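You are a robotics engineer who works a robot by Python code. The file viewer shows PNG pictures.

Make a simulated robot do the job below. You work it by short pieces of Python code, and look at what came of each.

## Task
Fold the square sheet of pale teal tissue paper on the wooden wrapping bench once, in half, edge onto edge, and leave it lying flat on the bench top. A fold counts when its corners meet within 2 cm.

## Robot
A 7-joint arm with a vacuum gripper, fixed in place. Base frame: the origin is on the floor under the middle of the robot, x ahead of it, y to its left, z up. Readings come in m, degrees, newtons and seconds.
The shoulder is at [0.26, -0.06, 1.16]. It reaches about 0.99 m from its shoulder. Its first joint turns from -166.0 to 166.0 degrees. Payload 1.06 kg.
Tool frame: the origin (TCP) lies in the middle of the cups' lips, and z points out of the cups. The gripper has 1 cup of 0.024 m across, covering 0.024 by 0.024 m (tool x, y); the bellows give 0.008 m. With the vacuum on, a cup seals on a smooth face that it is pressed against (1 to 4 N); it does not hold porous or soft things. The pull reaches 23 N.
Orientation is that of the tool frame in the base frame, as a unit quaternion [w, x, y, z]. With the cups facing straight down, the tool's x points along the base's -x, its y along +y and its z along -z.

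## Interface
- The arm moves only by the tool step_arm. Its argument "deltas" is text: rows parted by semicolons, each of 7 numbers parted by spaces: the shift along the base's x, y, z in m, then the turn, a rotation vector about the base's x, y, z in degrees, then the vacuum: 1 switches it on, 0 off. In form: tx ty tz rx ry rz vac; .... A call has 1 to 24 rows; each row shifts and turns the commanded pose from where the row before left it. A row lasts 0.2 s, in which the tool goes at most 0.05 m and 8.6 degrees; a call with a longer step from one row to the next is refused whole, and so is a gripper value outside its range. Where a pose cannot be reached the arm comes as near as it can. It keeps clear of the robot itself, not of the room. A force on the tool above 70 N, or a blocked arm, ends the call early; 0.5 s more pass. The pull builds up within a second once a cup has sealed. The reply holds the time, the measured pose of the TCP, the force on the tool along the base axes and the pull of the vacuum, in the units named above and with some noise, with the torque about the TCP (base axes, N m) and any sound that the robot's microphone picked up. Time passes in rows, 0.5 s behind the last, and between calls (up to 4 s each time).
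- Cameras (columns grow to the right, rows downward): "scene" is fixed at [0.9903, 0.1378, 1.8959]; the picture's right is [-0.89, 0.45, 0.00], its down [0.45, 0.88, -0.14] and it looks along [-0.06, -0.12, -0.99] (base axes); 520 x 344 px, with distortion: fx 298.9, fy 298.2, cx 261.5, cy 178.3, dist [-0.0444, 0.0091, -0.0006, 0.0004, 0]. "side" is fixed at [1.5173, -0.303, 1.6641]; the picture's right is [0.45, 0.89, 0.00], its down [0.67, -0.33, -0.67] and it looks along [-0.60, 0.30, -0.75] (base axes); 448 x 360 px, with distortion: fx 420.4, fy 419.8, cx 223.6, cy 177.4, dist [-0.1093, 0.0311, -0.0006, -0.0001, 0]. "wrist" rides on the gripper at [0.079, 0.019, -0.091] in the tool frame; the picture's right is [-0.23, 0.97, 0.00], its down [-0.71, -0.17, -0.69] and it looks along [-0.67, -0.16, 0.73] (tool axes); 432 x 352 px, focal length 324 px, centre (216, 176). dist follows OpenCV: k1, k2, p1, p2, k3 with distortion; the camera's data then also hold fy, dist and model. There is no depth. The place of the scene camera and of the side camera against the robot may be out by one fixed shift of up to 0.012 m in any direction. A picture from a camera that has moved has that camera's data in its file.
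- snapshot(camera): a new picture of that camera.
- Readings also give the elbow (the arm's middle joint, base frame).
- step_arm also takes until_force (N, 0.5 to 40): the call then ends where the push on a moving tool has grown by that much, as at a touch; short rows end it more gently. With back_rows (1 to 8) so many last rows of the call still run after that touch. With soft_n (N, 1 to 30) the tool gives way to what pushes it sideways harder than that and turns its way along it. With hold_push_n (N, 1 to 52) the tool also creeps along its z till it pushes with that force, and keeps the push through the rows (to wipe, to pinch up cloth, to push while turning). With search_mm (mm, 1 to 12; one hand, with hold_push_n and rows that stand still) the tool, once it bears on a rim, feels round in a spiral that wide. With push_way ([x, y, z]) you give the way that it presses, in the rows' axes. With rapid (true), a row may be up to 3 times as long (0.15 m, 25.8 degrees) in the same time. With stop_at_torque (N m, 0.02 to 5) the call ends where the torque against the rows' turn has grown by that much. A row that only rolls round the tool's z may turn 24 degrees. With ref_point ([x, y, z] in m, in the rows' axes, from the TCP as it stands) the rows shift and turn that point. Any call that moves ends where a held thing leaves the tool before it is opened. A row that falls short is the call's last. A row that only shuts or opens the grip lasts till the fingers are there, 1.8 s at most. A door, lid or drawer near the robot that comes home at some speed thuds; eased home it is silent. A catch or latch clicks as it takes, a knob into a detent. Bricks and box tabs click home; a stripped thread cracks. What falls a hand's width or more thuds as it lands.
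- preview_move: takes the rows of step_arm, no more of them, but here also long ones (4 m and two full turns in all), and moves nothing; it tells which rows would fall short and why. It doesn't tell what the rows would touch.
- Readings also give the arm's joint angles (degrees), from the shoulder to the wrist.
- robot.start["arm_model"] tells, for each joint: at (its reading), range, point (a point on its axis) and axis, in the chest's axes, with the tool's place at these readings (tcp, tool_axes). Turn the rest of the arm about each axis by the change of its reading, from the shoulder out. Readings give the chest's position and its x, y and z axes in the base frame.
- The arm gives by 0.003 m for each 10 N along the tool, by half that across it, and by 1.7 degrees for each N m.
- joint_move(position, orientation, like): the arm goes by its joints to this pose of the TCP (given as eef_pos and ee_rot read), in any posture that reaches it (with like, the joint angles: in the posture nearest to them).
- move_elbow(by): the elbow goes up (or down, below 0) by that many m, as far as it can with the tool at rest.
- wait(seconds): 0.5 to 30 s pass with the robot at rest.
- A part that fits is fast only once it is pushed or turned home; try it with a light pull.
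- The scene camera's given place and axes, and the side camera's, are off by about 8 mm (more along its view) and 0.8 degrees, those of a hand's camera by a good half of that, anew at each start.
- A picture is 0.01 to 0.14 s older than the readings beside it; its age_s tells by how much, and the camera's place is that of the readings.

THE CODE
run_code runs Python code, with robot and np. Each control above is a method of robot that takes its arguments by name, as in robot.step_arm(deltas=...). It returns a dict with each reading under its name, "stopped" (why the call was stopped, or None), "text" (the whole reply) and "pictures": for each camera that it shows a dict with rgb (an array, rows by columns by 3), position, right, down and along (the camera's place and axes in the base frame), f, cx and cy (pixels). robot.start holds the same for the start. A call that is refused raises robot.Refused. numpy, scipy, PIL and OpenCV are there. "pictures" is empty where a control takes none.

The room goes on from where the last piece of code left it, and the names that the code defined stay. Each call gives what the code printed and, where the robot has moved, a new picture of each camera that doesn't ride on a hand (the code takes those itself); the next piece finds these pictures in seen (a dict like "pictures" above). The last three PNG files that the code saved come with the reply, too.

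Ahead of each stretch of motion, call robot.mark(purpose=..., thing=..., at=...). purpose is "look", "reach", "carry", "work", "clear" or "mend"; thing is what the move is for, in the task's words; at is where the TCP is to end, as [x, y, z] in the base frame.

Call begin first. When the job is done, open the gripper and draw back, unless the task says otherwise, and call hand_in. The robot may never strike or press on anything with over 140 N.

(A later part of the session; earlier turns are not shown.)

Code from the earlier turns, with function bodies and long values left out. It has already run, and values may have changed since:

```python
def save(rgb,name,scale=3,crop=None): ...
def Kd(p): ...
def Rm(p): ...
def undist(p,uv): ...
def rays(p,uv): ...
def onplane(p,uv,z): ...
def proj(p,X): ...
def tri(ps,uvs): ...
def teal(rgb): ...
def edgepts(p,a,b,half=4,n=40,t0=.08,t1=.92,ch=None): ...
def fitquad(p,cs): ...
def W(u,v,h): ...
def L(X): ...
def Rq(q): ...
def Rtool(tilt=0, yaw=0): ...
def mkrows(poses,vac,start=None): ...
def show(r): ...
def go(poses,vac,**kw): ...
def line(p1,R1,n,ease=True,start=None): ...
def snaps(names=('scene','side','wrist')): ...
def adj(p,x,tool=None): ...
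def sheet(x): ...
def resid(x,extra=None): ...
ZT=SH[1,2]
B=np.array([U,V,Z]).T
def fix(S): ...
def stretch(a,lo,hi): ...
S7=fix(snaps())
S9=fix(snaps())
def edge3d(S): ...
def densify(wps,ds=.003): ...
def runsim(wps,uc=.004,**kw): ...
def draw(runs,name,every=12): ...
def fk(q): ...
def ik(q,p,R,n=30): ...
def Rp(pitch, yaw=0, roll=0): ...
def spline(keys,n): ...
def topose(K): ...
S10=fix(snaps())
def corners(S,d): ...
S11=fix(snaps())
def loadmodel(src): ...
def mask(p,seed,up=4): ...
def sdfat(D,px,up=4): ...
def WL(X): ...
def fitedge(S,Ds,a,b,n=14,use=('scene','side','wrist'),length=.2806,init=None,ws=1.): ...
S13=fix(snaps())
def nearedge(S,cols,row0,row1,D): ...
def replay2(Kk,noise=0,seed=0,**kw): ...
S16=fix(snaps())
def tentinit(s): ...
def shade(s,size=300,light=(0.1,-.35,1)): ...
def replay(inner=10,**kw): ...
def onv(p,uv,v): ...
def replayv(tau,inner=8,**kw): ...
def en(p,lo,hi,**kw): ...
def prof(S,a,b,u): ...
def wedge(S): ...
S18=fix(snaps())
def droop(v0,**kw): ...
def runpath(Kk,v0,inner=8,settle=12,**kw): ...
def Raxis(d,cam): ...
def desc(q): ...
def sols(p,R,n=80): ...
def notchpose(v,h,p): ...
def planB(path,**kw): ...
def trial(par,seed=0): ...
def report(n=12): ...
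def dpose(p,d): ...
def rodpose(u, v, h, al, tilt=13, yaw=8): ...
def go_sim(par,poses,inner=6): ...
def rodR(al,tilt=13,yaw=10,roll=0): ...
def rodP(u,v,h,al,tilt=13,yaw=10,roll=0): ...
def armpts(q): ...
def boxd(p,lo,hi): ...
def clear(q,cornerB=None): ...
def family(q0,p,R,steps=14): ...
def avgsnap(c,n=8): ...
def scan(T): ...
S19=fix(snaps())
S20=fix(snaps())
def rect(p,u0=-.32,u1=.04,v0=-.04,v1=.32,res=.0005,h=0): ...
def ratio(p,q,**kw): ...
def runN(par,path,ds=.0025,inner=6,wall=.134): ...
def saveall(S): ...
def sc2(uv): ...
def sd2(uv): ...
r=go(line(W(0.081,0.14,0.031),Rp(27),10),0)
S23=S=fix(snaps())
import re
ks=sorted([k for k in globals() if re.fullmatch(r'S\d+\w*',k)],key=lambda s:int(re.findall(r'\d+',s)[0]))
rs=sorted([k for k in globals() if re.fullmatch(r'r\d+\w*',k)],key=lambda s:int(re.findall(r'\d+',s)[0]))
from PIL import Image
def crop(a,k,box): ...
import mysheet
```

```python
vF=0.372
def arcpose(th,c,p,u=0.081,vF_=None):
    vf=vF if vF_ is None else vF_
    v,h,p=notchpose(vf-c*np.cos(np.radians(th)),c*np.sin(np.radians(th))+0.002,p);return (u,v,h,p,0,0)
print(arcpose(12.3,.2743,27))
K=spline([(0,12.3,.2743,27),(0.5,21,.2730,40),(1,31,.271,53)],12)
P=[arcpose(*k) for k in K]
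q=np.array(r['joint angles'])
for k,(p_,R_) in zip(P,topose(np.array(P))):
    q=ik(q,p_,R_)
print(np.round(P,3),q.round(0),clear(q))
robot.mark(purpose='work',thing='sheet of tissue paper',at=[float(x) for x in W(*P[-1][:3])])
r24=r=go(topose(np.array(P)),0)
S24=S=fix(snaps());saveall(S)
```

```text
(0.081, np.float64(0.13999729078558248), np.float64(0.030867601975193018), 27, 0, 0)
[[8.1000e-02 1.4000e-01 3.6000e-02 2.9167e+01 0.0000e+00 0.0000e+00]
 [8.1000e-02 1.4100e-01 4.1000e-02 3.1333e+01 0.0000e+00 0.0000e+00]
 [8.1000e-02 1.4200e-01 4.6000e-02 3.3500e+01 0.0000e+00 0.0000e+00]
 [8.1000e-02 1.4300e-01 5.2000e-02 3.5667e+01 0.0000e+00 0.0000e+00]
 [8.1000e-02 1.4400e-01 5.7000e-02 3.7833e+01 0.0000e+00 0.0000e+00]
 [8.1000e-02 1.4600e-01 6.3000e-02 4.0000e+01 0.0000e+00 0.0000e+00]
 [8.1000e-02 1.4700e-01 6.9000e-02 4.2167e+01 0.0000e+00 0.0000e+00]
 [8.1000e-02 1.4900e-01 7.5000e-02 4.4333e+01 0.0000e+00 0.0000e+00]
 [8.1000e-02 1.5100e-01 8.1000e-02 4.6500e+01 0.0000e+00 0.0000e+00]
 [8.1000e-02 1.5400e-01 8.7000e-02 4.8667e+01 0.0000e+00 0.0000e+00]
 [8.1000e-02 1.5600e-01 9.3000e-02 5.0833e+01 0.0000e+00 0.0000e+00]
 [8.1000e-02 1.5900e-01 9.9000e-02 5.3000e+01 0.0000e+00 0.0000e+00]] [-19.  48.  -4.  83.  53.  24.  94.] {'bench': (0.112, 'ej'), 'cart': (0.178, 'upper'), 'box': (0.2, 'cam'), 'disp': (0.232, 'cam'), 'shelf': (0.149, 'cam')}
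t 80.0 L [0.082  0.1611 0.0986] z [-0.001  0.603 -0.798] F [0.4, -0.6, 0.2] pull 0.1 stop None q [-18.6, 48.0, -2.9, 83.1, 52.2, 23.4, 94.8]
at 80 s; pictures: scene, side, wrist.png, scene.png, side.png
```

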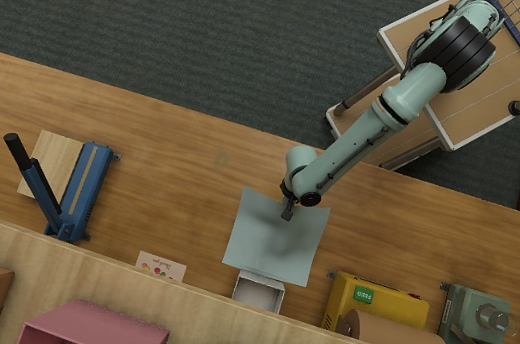

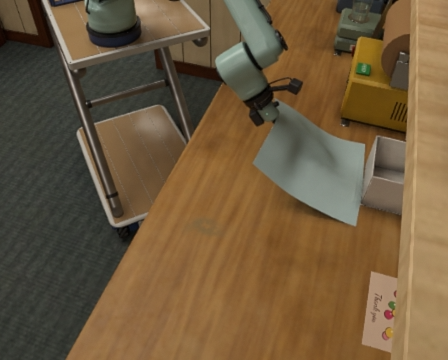

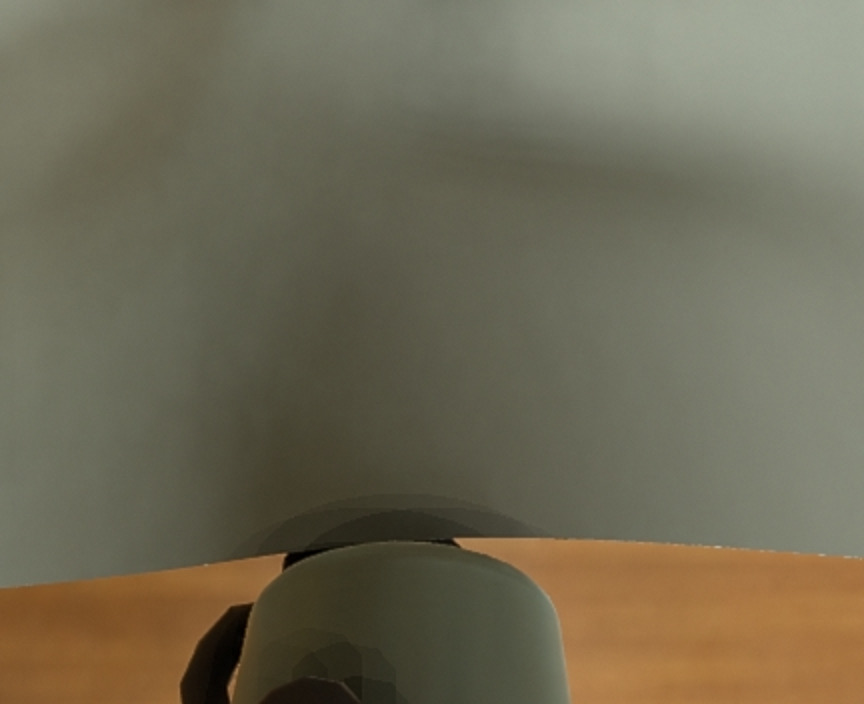

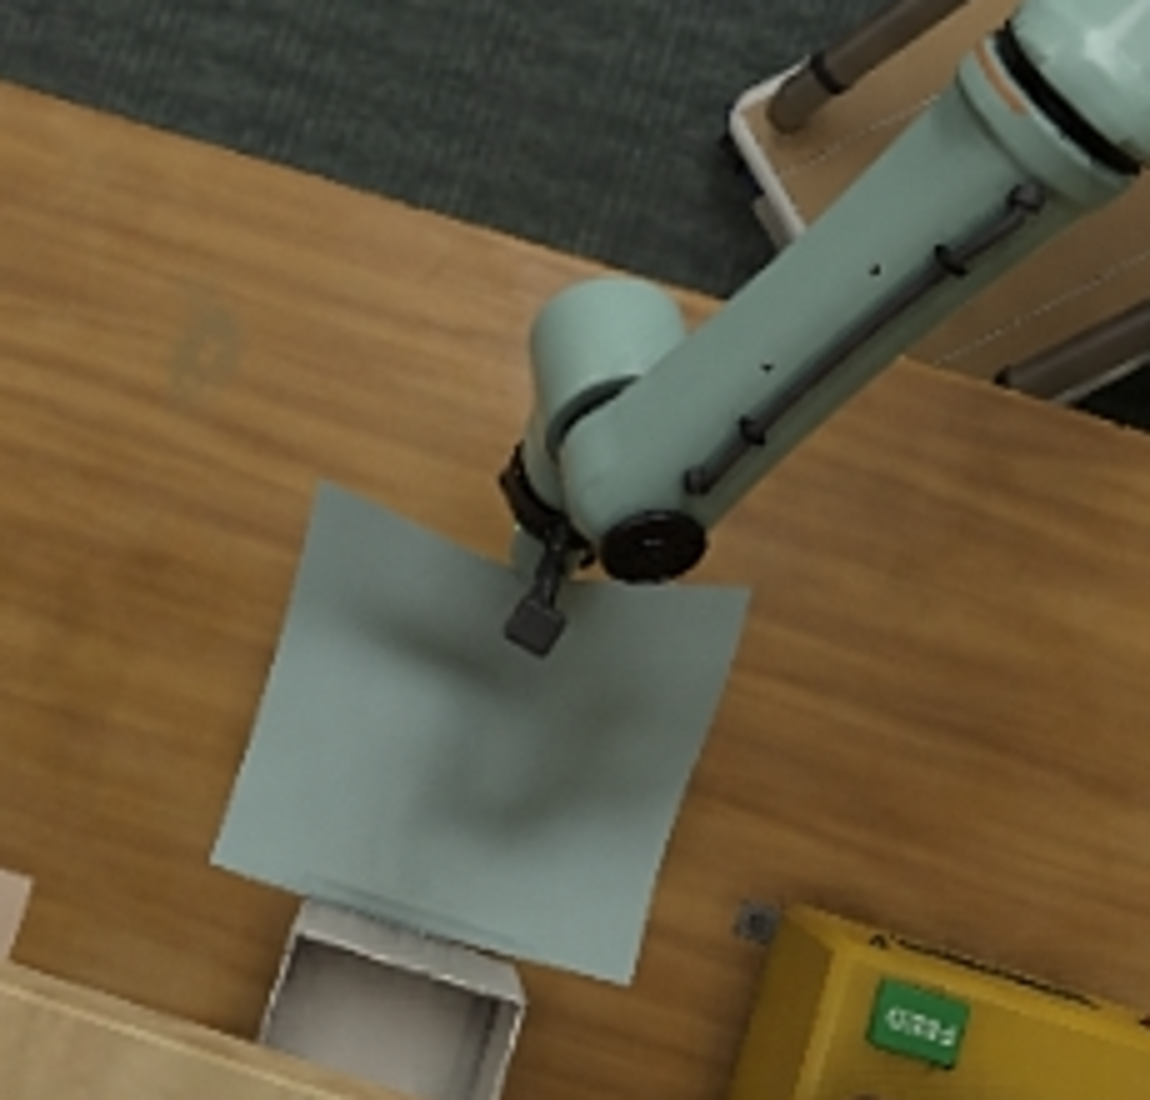

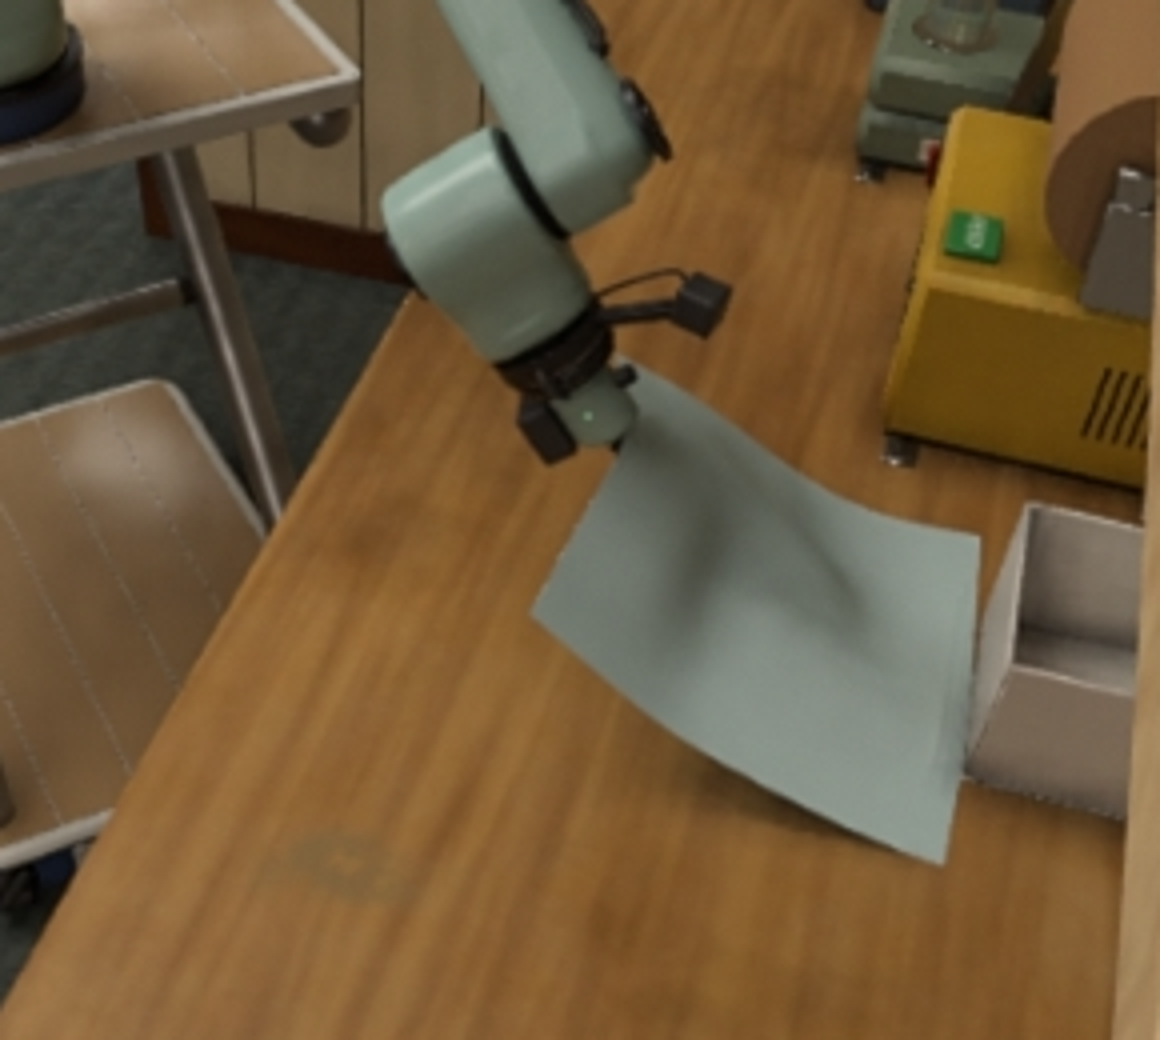

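```python
corners(S,{'A':((321,479),(531,612)),'B':((751,589),(618,356)),'C':((631,985),(981,538)),'D':((210,861),(944,866)),'boxtopL':((295,931),(1012,664)),'boxtopR':((524,1002),(1027,504))})
K=spline([(0,31,.271,53),(1,38,.259,63)],8)
P=[arcpose(*k) for k in K]
q=np.array(r['joint angles'])
for k,(p_,R_) in zip(P,topose(np.array(P))):
    q=ik(q,p_,R_)
print(np.round(P[-1],3),q.round(0),clear(q))
robot.mark(purpose='work',thing='sheet of tissue paper',at=[float(x) for x in W(*P[-1][:3])])
r25=r=go(topose(np.array(P)),0)
S25=S=fix(snaps());saveall(S)
```

```text
A [-0.0532  0.1217  0.116 ] [0. 0.]
B [0.2092 0.1062 0.0913] [0.0009 0.0009]
C [ 0.226   0.3634 -0.0044] [0.0004 0.0004]
D [-0.0555  0.3704 -0.0012] [0.0005 0.0005]
boxtopL [0.0118 0.3748 0.0988] [0.0003 0.0003]
boxtopR [0.1496 0.3731 0.0959] [0.0001 0.0001]
[ 0.081  0.18   0.116 63.     0.     0.   ] [-29.  51. -16.  74.  40.  36. 114.] {'bench': (0.139, 'ej'), 'cart': (0.175, 'upper'), 'box': (0.173, 'cam'), 'disp': (0.222, 'cam'), 'shelf': (0.103, 'cam')}
t 82.8 L [0.0797 0.1805 0.1146] z [ 0.001  0.455 -0.891] F [-0.4, -0.5, 0.3] pull 0.0 stop None q [-29.0, 51.3, -15.6, 74.1, 40.0, 36.3, 114.6]
at 83 s; pictures: scene, side, wrist.png, scene.png, side.png
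```

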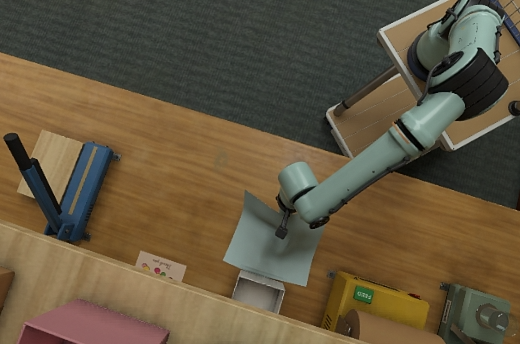

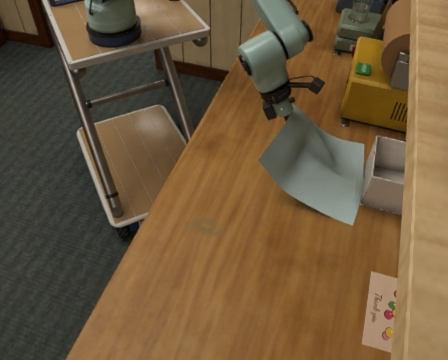

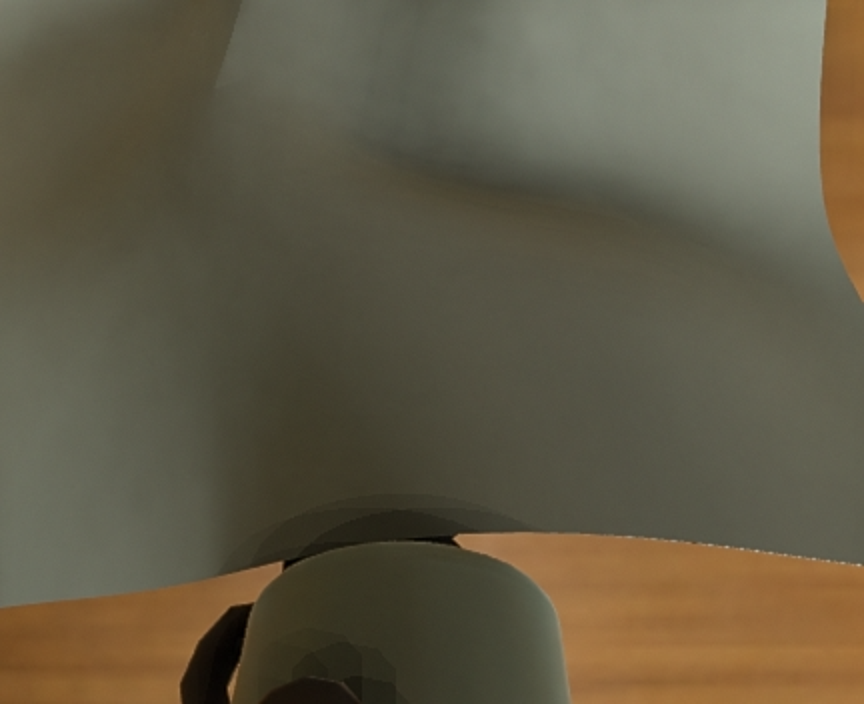

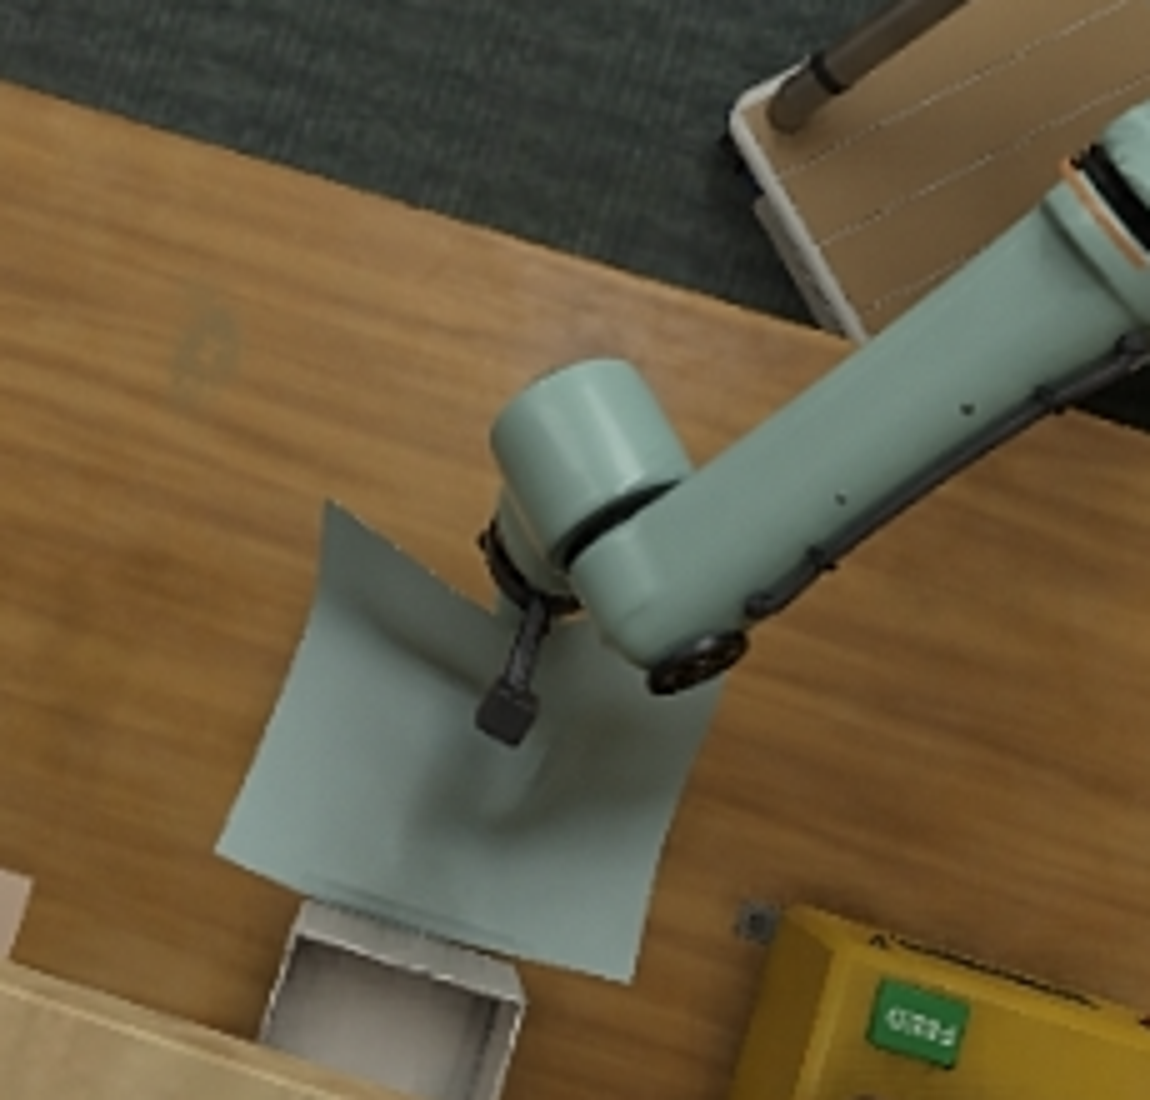

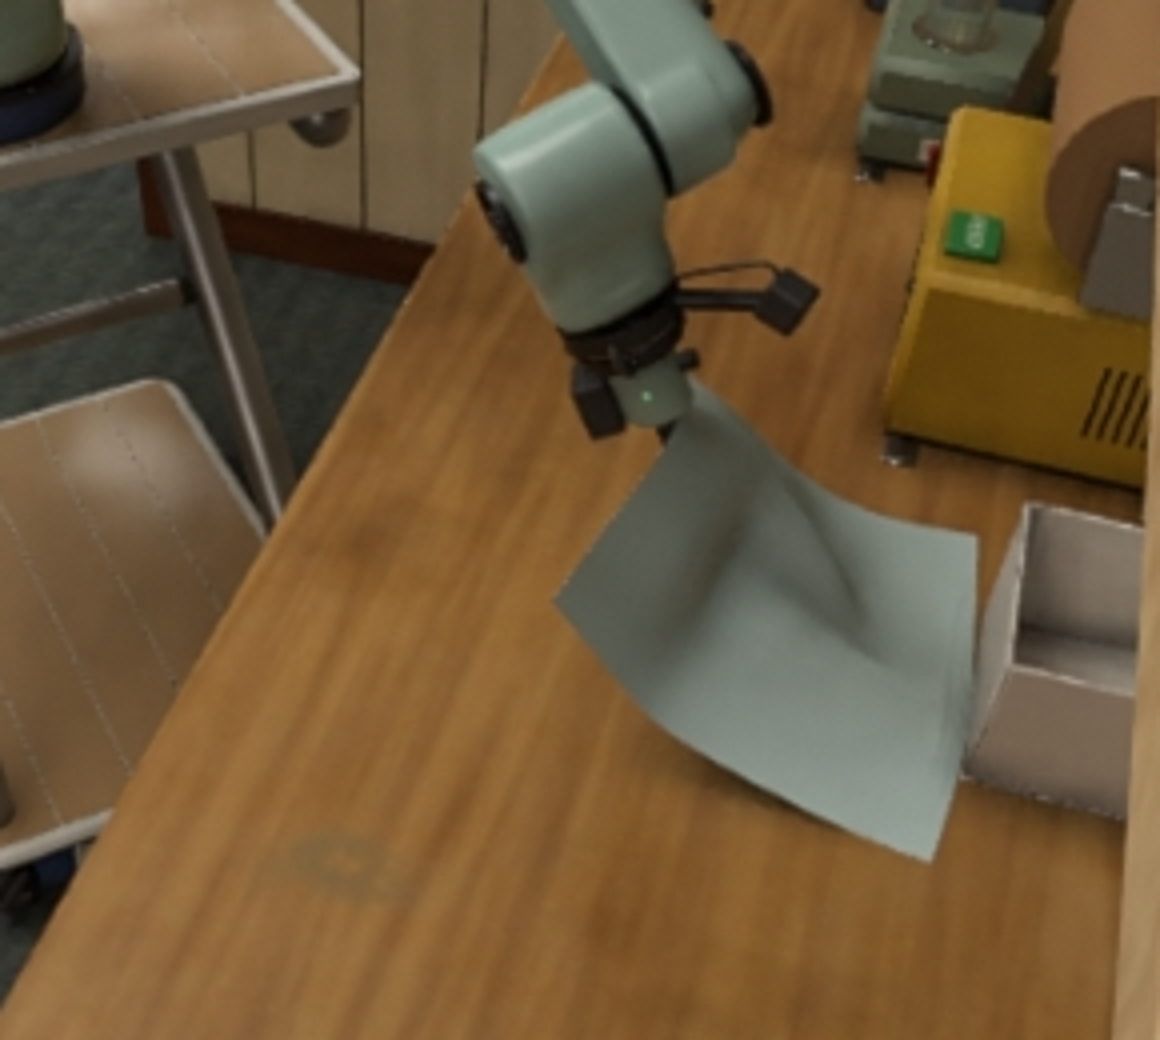

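```python
import time
import os;print(os.cpu_count())
print(open(mysheet.__file__).read()[6000:])
```

```text
2
             if abs(dx).max()<1e-5: break
            cons=s.energy(X,Xp,pose,fr)[3]
        s.cons=cons;s.X=X;s.pose=pose;th=s.hinge(X,False);s.thp=th
        s.th0=np.clip(s.th0,th-s.yld,th+s.yld)
at 83 s; pictures: none, as the robot has not moved
```

```python
A25={c:avgsnap(c,12) for c in ('scene','side','wrist')}
crop(stretch(A25['wrist']['rgb'],50,170),3,(0,0,432,352)).save('wrist.png')
crop(stretch(A25['side']['rgb'],60,185),10,(250,95,375,232)).save('side.png')
crop(stretch(A25['scene']['rgb'],60,185),11,(215,182,335,295)).save('scene.png')
```

```text
at 83 s; pictures: wrist.png, side.png, scene.png
```

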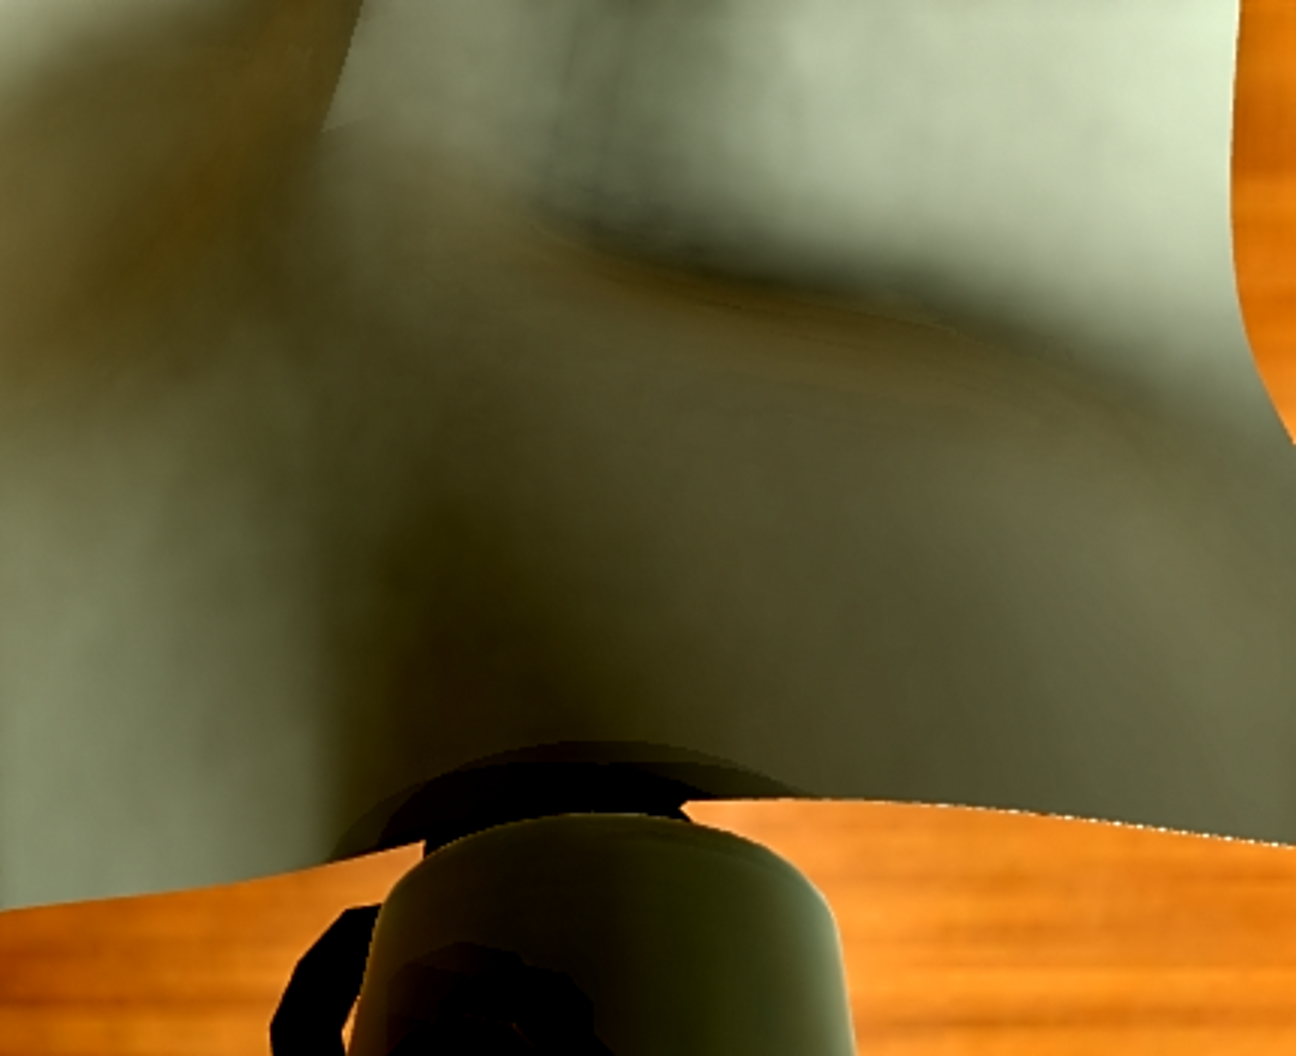

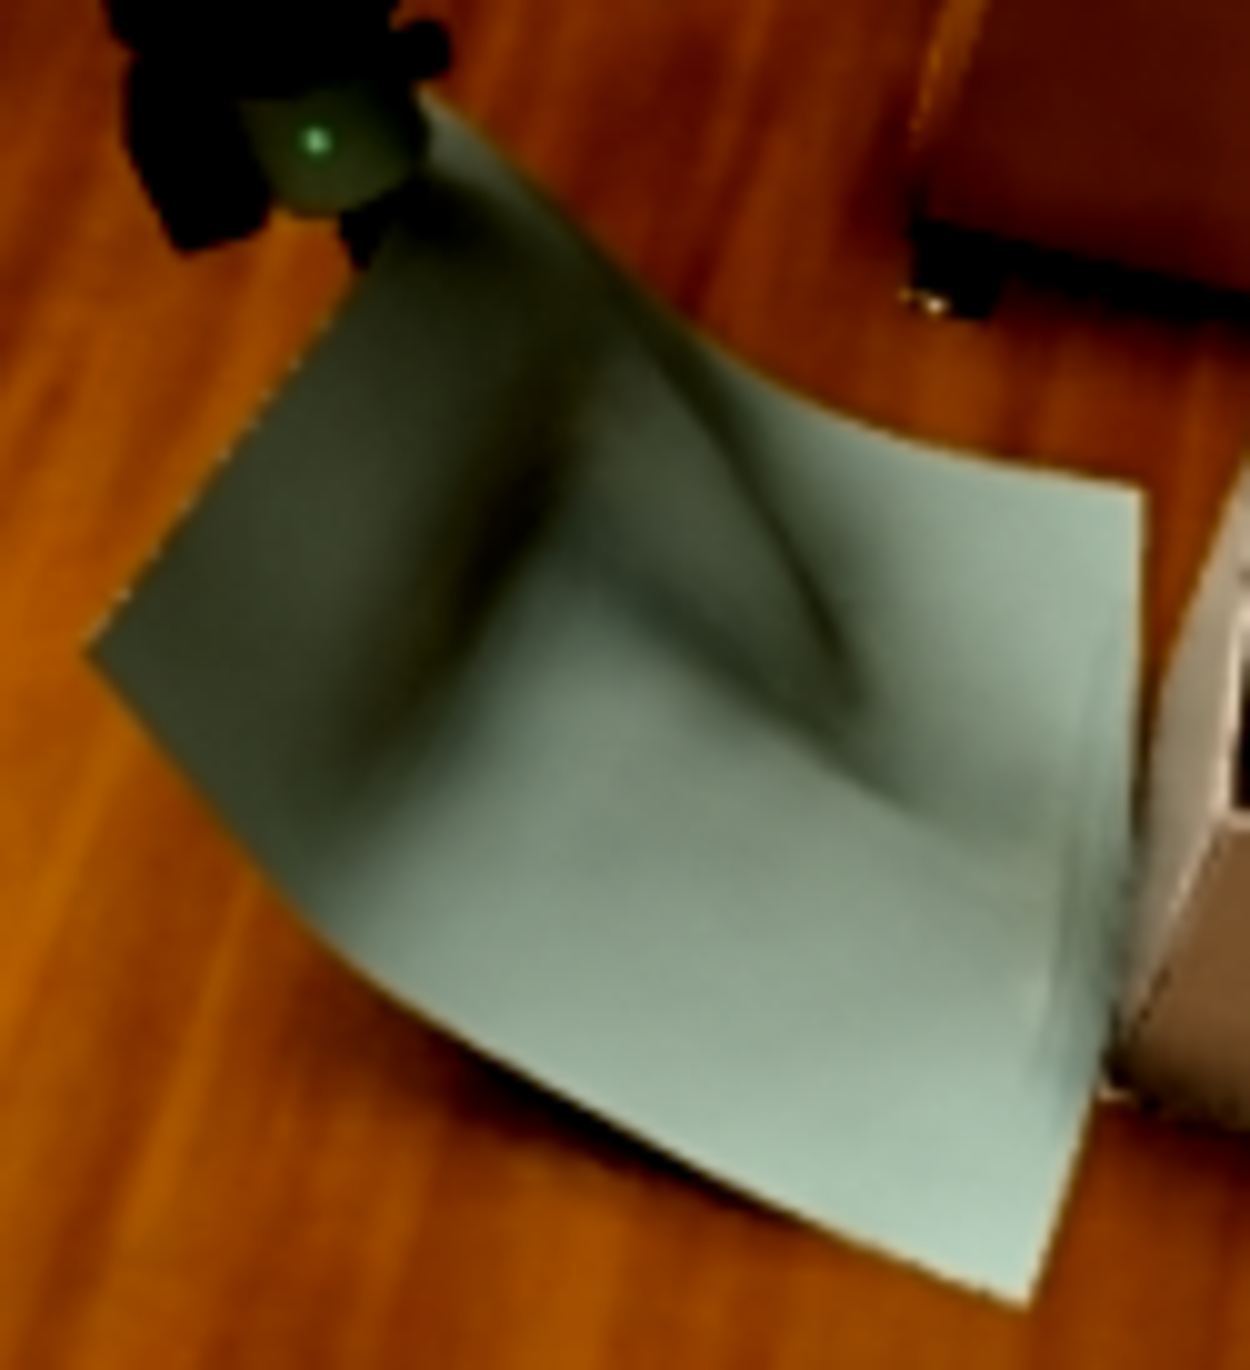

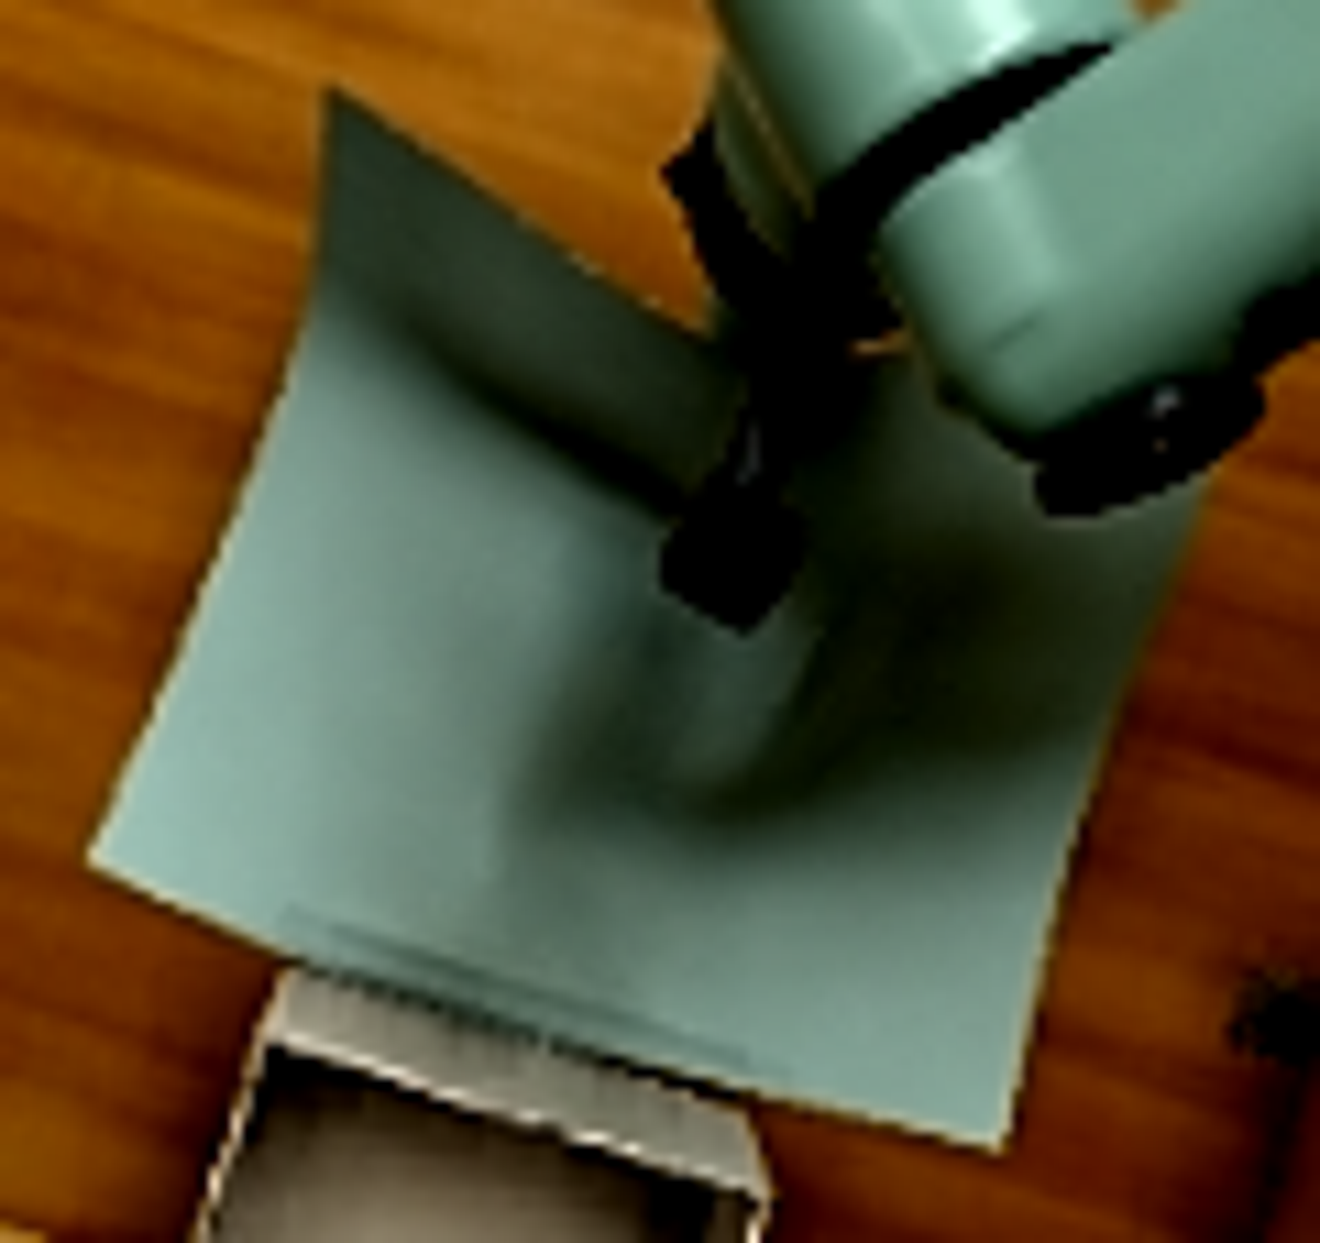

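```python
import shutil;print([ (x,shutil.which(x)) for x in ('gcc','cc','g++','clang','tcc')])
src='''
import numpy as np, scipy.linalg as sla, scipy.sparse as sp
class Sh:
    # my own quasi-static shell; forces in (weight per area)*m^2
    def __init__(s,N=8,ell=.06,alt=0,ks=300.,kd=2.,mub=.3,u0=-.059,v0=.092,side=.28,law='sin',eqm=True,wall=.372,yld=9.):
        s.N=N;d=side/N;s.d=d;s.mub=mub;s.ks=ks;s.law=law;s.wall=wall;s.yld=yld
        g=np.arange(N+1)*d;uu,vv=np.meshgrid(g,g);s.M=np.c_[uu.ravel(),vv.ravel()];s.X=np.c_[s.M+[u0,v0],np.zeros(uu.size)]
        I=lambda i,j:j*(N+1)+i;T=[]
        for j in range(N):
            for i in range(N):
                anti={0:0,1:(i+j)%2,2:1,3:(i+j+1)%2,4:i%2,5:(i+1)%2,6:j%2,7:(j+1)%2}[alt]
                T+=[(I(i,j),I(i+1,j),I(i,j+1)),(I(i+1,j),I(i+1,j+1),I(i,j+1))] if anti else [(I(i,j),I(i+1,j),I(i+1,j+1)),(I(i,j),I(i+1,j+1),I(i,j+1))]
        s.T=np.array(T);E={}
        for t in T:
            for k in range(3): E.setdefault(tuple(sorted((t[k],t[(k+1)%3]))),[]).append((t[k],t[(k+1)%3],t[(k+2)%3]))
        s.E=np.array(list(E));s.L0=np.linalg.norm(s.X[s.E[:,0]]-s.X[s.E[:,1]],axis=1)
        s.H=np.array([(v[0][0],v[0][1],v[0][2],v[1][2]) for v in E.values() if len(v)==2])
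        le=np.linalg.norm(s.X[s.H[:,0]]-s.X[s.H[:,1]],axis=1);s.kb=ell**3*np.where(le>1.1*d,kd,1.)
        s.n=n=len(s.X);s.m=np.zeros(n);np.add.at(s.m,s.T.ravel(),d*d/6)
        if eqm: s.m[:]=side*side/n
        s.th0=np.zeros(len(s.H));s.thp=s.th0.copy();s.visc=.3;s.kc=30.;s.fn=np.zeros(n);s.fw=np.zeros(n)
        s.bw=3*(2*N+4)+2
        def idx(A):
            D=(A[:,:,None]*3+np.arange(3)).reshape(len(A),-1);r=np.broadcast_to(D[:,:,None],D.shape+D.shape[1:]);c=np.swapaxes(r,1,2);ok=r>=c
            return D,ok,((r-c)*3*n+c)[ok]
        s.idx=idx;s.iE=idx(s.E);s.iH=idx(s.H);s.iV=idx(np.arange(n)[:,None])
    def bary(s,p):
        a,b,c=(s.M[s.T[:,k]] for k in range(3));w=np.linalg.solve(np.stack([b-a,c-a],2),(p-a)[:,:,None])[:,:,0];w=np.c_[1-w.sum(1),w];k=w.min(1).argmax();return s.T[k],w[k]
    def hinge(s,X,grad=True):
        x0,x1,x2,x3=(X[s.H[:,k]] for k in range(4));e=x1-x0;le=np.sqrt((e*e).sum(1))[:,None]
        cr=lambda a,b:np.stack([a[:,1]*b[:,2]-a[:,2]*b[:,1],a[:,2]*b[:,0]-a[:,0]*b[:,2],a[:,0]*b[:,1]-a[:,1]*b[:,0]],1)
        n1=cr(e,x2-x0);n2=cr(x3-x0,e)
        th=np.arctan2((cr(n1,n2)*e/le).sum(1),(n1*n2).sum(1));th=s.thp+(th-s.thp+np.pi)%(2*np.pi)-np.pi
        if not grad: return th
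        a1=n1/(n1*n1).sum(1)[:,None];a2=n2/(n2*n2).sum(1)[:,None];dot=lambda a:(a*e).sum(1)[:,None]/le
        return th,np.stack([-dot(x2-x1)*a1-dot(x3-x1)*a2,dot(x2-x0)*a1+dot(x3-x0)*a2,-le*a1,-le*a2],1)
    def energy(s,X,Xp,pins,full=True):
        n=s.n;dX=X-Xp;vi=s.visc*s.m/.01;E=(s.m*X[:,2]).sum()+.5*(vi[:,None]*dX*dX).sum()
        e=X[s.E[:,1]]-X[s.E[:,0]];l=np.sqrt((e*e).sum(1));E+=.5*s.ks*((l-s.L0)**2).sum()
        if full: th,G=s.hinge(X)
        else: th=s.hinge(X,False)
        t_=th-s.th0;E+=(s.kb*(1-np.cos(t_))).sum() if s.law=='sin' else .5*(s.kb*t_**2).sum()
        pz=np.minimum(X[:,2],0);pw=np.maximum(X[:,1]-s.wall,0)*(abs(X[:,0]-.081)<.0705+s.d/3)*(X[:,2]<.097);E+=.5*s.kc*((pz**2).sum()+(pw**2).sum())
        ep=3e-5;a=np.sqrt(dX[:,0]**2+dX[:,1]**2+ep*ep);E+=(s.mub*s.fn*a).sum()
        b=np.sqrt(dX[:,0]**2+dX[:,2]**2+ep*ep);E+=(s.mub*s.fw*b).sum()
        pr=[]
        for (t,w),tg,K,uni in pins:
            r=w@X[t]-tg
            if uni is not None and r@uni>0: pr.append(np.zeros(3));continue
            f=K@r;E+=.5*r@f;pr.append(f)
        if not full: return E
        g=vi[:,None]*dX;g[:,2]+=s.m+s.kc*pz;g[:,1]+=s.kc*pw;fa=s.mub*s.fn/a;fb=s.mub*s.fw/b
        g[:,0]+=(fa+fb)*dX[:,0];g[:,1]+=fa*dX[:,1];g[:,2]+=fb*dX[:,2];g=g.ravel()
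        sz=(s.bw+1)*3*n;Hb=np.zeros(sz);Hb[:3*n]=np.c_[vi+fa+fb,vi+fa+s.kc*(pw>0),vi+fb+s.kc*(pz<0)].ravel()
        t=e/l[:,None];f=s.ks*(l-s.L0)[:,None]*t;D,ok,ix=s.iE;g+=np.bincount(D.ravel(),np.c_[-f,f].ravel(),3*n)
        tt=t[:,:,None]*t[:,None];K=s.ks*(tt+np.maximum(1-s.L0/l,0)[:,None,None]*(np.eye(3)-tt));Hb+=np.bincount(ix,np.block([[K,-K],[-K,K]])[ok],sz)
        D,ok,ix=s.iH;G=G.reshape(-1,12);g+=np.bincount(D.ravel(),((s.kb*(np.sin(t_) if s.law=='sin' else t_))[:,None]*G).ravel(),3*n)
        Hb+=np.bincount(ix,(s.kb[:,None,None]*G[:,:,None]*G[:,None])[ok],sz)
        for ((t,w),tg,K,uni),f in zip(pins,pr):
            if uni is not None and not f.any(): continue
            D,ok,ix=s.idx(t[None]);g[D[0]]+=np.outer(w,f).ravel();Hb+=np.bincount(ix,np.kron(np.outer(w,w),K)[None][ok],sz)
        s.last=(-s.kc*pz,s.kc*pw,pr)
        return E,g,Hb.reshape(s.bw+1,3*n)
    def step(s,pins,outer=2,inner=8):
        Xp=s.X.copy();X=Xp.copy()
        for o in range(outer):
            for it in range(inner):
                E,g,Hb=s.energy(X,Xp,pins);cf=sla.cholesky_banded(Hb,lower=True,check_finite=False);dx=-sla.cho_solve_banded((cf,True),g,check_finite=False).reshape(-1,3);a=min(1,.004/abs(dx).max())
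                e=X[s.E[:,1]]-X[s.E[:,0]];l=np.sqrt((e*e).sum(1));t=e/l[:,None];de=dx[s.E[:,1]]-dx[s.E[:,0]];c2=((de*de).sum(1)-(de*t).sum(1)**2)/(2*l)
                f=s.ks*c2[:,None]*t;d2=-sla.cho_solve_banded((cf,True),np.bincount(s.iE[0].ravel(),np.c_[-f,f].ravel(),3*s.n),check_finite=False).reshape(-1,3)
                while a>1e-4 and s.energy(X+a*dx+a*a*d2,Xp,pins,False)>E: a*=.5
                X=X+a*dx+a*a*d2
                if abs(dx).max()<2e-5: break
            s.energy(X,Xp,pins);s.fn=.5*(s.fn+s.last[0]);s.fw=.5*(s.fw+s.last[1])
        s.X=X;s.thp=s.hinge(X,False);s.th0=np.clip(s.th0,s.thp-s.yld,s.thp+s.yld)
    def corners(s): N=s.N;return s.X[[0,N,s.n-1,s.n-1-N]]
'''
open('sh2.py','w').write(src)
import importlib,sh2;importlib.reload(sh2)
def dens(keys,ds):
    out=[];ki=[]
    for a,b in zip(keys[:-1],keys[1:]):
        a=np.array(a,float);b=np.array(b,float);n=max(1,int(np.ceil(np.linalg.norm((b-a)[:3])/ds)))
        out+=[a+(b-a)*(i+1)/n for i in range(n)];ki.append(len(out)-1)
    return out,ki
def nk(th,c,u=.081): return (u,vF-c*np.cos(np.radians(th)),c*np.sin(np.radians(th)))
K3=np.eye(3)*30
def runpin(s,keys,ds=.003,pt=(.14,0),settle=3):
    b=s.bary(np.array(pt));P,ki=dens(keys,ds);snap=[]
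    for i,p in enumerate(P):
        for k in range(settle if i in ki else 1): s.step([(b,p,K3,None)])
        if i in ki: snap.append((s.X.copy(),s.thp.copy(),-s.last[2][0]/.0784,s.last[1].sum()/.0784))
    return snap
keys0=[(.081,.06,0),(.081,.066,.03),(.081,.085,.058),nk(12.3,.2743),nk(21,.273),nk(31,.271),nk(38,.259)]
t0=time.time();s=sh2.Sh(v0=.06);sn=runpin(s,keys0);print(time.time()-t0)
for X,th,F,Fw in sn: print(X[[0,8,80,72]].round(3).tolist(),F.round(2),round(Fw,2))
corners(S25,{'A':((328,498),(554,598)),'C':((633,983),(977,536)),'D':((215,850),(932,863))})
```

```text
[('gcc', None), ('cc', None), ('g++', None), ('clang', None), ('tcc', None)]
2.510575294494629
[[-0.059, 0.061, 0.014], [0.22, 0.061, 0.014], [0.221, 0.341, -0.0], [-0.059, 0.34, -0.0]] [ 0.03 -0.04  0.26] 0.0
[[-0.058, 0.071, 0.042], [0.221, 0.076, 0.052], [0.221, 0.342, -0.0], [-0.059, 0.34, -0.0]] [0.07 0.14 0.2 ] 0.0
[[-0.056, 0.077, 0.041], [0.22, 0.1, 0.068], [0.22, 0.348, -0.0], [-0.06, 0.342, -0.0]] [0.04 0.31 0.04] 0.0
[[-0.057, 0.096, 0.081], [0.221, 0.112, 0.099], [0.22, 0.348, -0.0], [-0.06, 0.342, -0.0]] [0.02 0.03 0.37] 0.0
[[-0.057, 0.12, 0.125], [0.221, 0.133, 0.137], [0.22, 0.348, -0.0], [-0.06, 0.341, -0.0]] [ 0.02 -0.08  0.58] 0.0
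[[-0.058, 0.148, 0.149], [0.221, 0.166, 0.161], [0.22, 0.348, -0.0], [-0.06, 0.341, -0.0]] [ 0.04 -0.01  0.57] 0.0
A [-0.0453  0.1317  0.1224] [0.0001 0.0001]
C [ 0.2268  0.3611 -0.004 ] [0.0002 0.0002]
D [-0.0547  0.3634 -0.0024] [0.0009 0.0009]
at 83 s; pictures: none, as the robot has not moved
```

```python
from PIL import ImageDraw
def hmap(D,s,th,ox,oy,sz=190,sc=None):
    sc=sc or max(abs(th).max(),1e-3)
    for (a,b,_,_),t in zip(s.H,th):
        k=min(1,abs(t)/sc);c=int(255*(1-k**.8));col=(255,c,c) if t>0 else (c,c,255)
        D.line([tuple(np.array([ox,oy])+s.M[a]/.28*sz),tuple(np.array([ox,oy])+s.M[b]/.28*sz)],fill=col,width=1+int(4*k))
    D.rectangle([ox,oy,ox+sz,oy+sz],outline='black')
keys1=[(.081,.092,0),(.081,.0925,.01),(.081,.096,.03),nk(12.3,.2743),nk(21,.273),nk(31,.271),nk(38,.259)]
obs={'23':{0:(-.0512,.0925,.0175),1:(.2159,.0896,.0135)},'24':{0:(-.0532,.1217,.116),1:(.2092,.1062,.0913),2:(.226,.3634,0),3:(-.0555,.3704,0)},'25':{0:(-.0453,.1317,.1224),2:(.2268,.3611,0),3:(-.0547,.3634,0)}}
def sweep(pars,name,keys=keys1,cols=6):
    im=Image.new('RGB',(250*cols,270*((len(pars)+cols-1)//cols)),'white');D=ImageDraw.Draw(im);res=[]
    for k,p in enumerate(pars):
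        s=sh2.Sh(u0=-.057,**p);sn=runpin(s,keys,pt=(.138,0));res.append((p,s,sn));ox,oy=(k%cols)*250+10,(k//cols)*270+20
        hmap(D,s,sn[-1][1],ox,oy);N=s.N;ci=[0,N,s.n-1,s.n-1-N]
        D.text((ox,oy-14),' '.join('%s%s'%kv for kv in p.items()),fill='black')
        D.text((ox,oy+195),'h23 %.3f %.3f h24 %.3f %.3f'%(*sn[2][0][[0,N],2],*sn[4][0][[0,N],2]),fill='black')
        D.text((ox,oy+208),'v24 %.3f %.3f max %.0f'%(*sn[4][0][[0,N],1],np.degrees(abs(sn[-1][1]).max())),fill='black')
        D.text((ox,oy+221),'Fw %.2f %.2f %.2f'%(sn[2][3],sn[4][3],sn[5][3]),fill='black')
    im.save(name);return res
t0=time.time()
res=sweep([dict(N=N,alt=a,ks=1000,ell=.05) for a in (0,2,1) for N in (6,7,8,9,10,12)],'a.png');print(time.time()-t0)
```

```text
76.21531438827515
at 83 s; pictures: a.png
```

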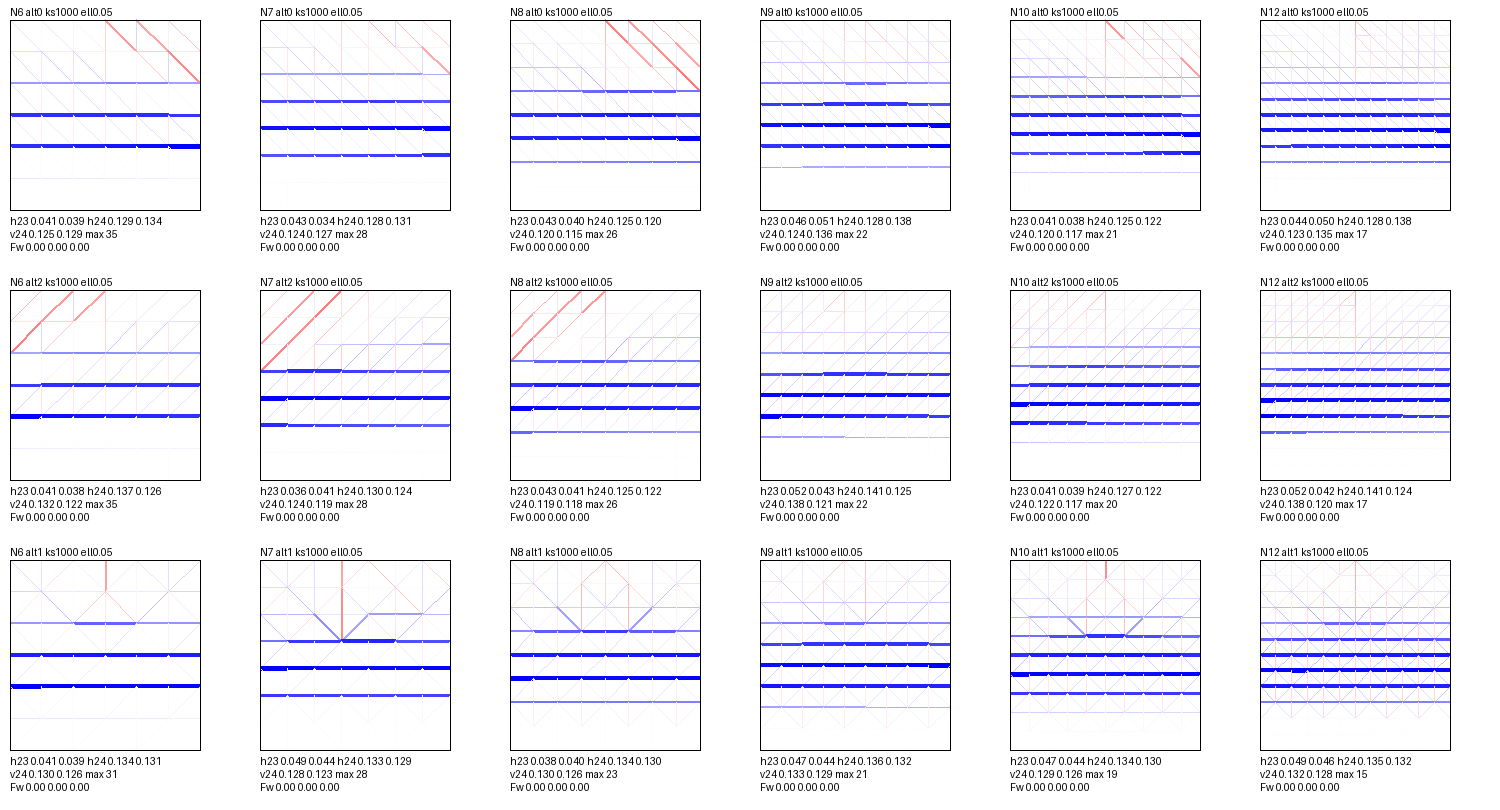

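```python
st=fix({c:robot.start['pictures'][c] for c in ('scene','side')})
lst=[('start',st),('S7',S7),('S9',S9),('S10',S10),('S16',S16),('S18',S18),('S19',S19),('S20',S20)]
im=Image.new('L',(4*420,2*460))
for k,(nm,s) in enumerate(lst):
    g=np.asarray(s['side']['rgb'],float)[:,:,1];import cv2
    g=cv2.GaussianBlur(g,(0,0),1.0);a=np.asarray(s['side']['rgb'],float);m=(a[:,:,2]>130)&(a[:,:,1]>a[:,:,0]+5)
    m[:80]=0;ys,xs_=np.nonzero(m);cy,cx=int(np.median(ys)),int(np.median(xs_));med=np.median(g[m])
    c=crop(stretch(g,med-18,med+18),2,(cx-105,cy-115,cx+105,cy+115));ImageDraw.Draw(c).text((5,5),nm,fill=255);im.paste(c,((k%4)*420,(k//4)*460))
im.save('a.png')
```

```text
at 83 s; pictures: a.png
```

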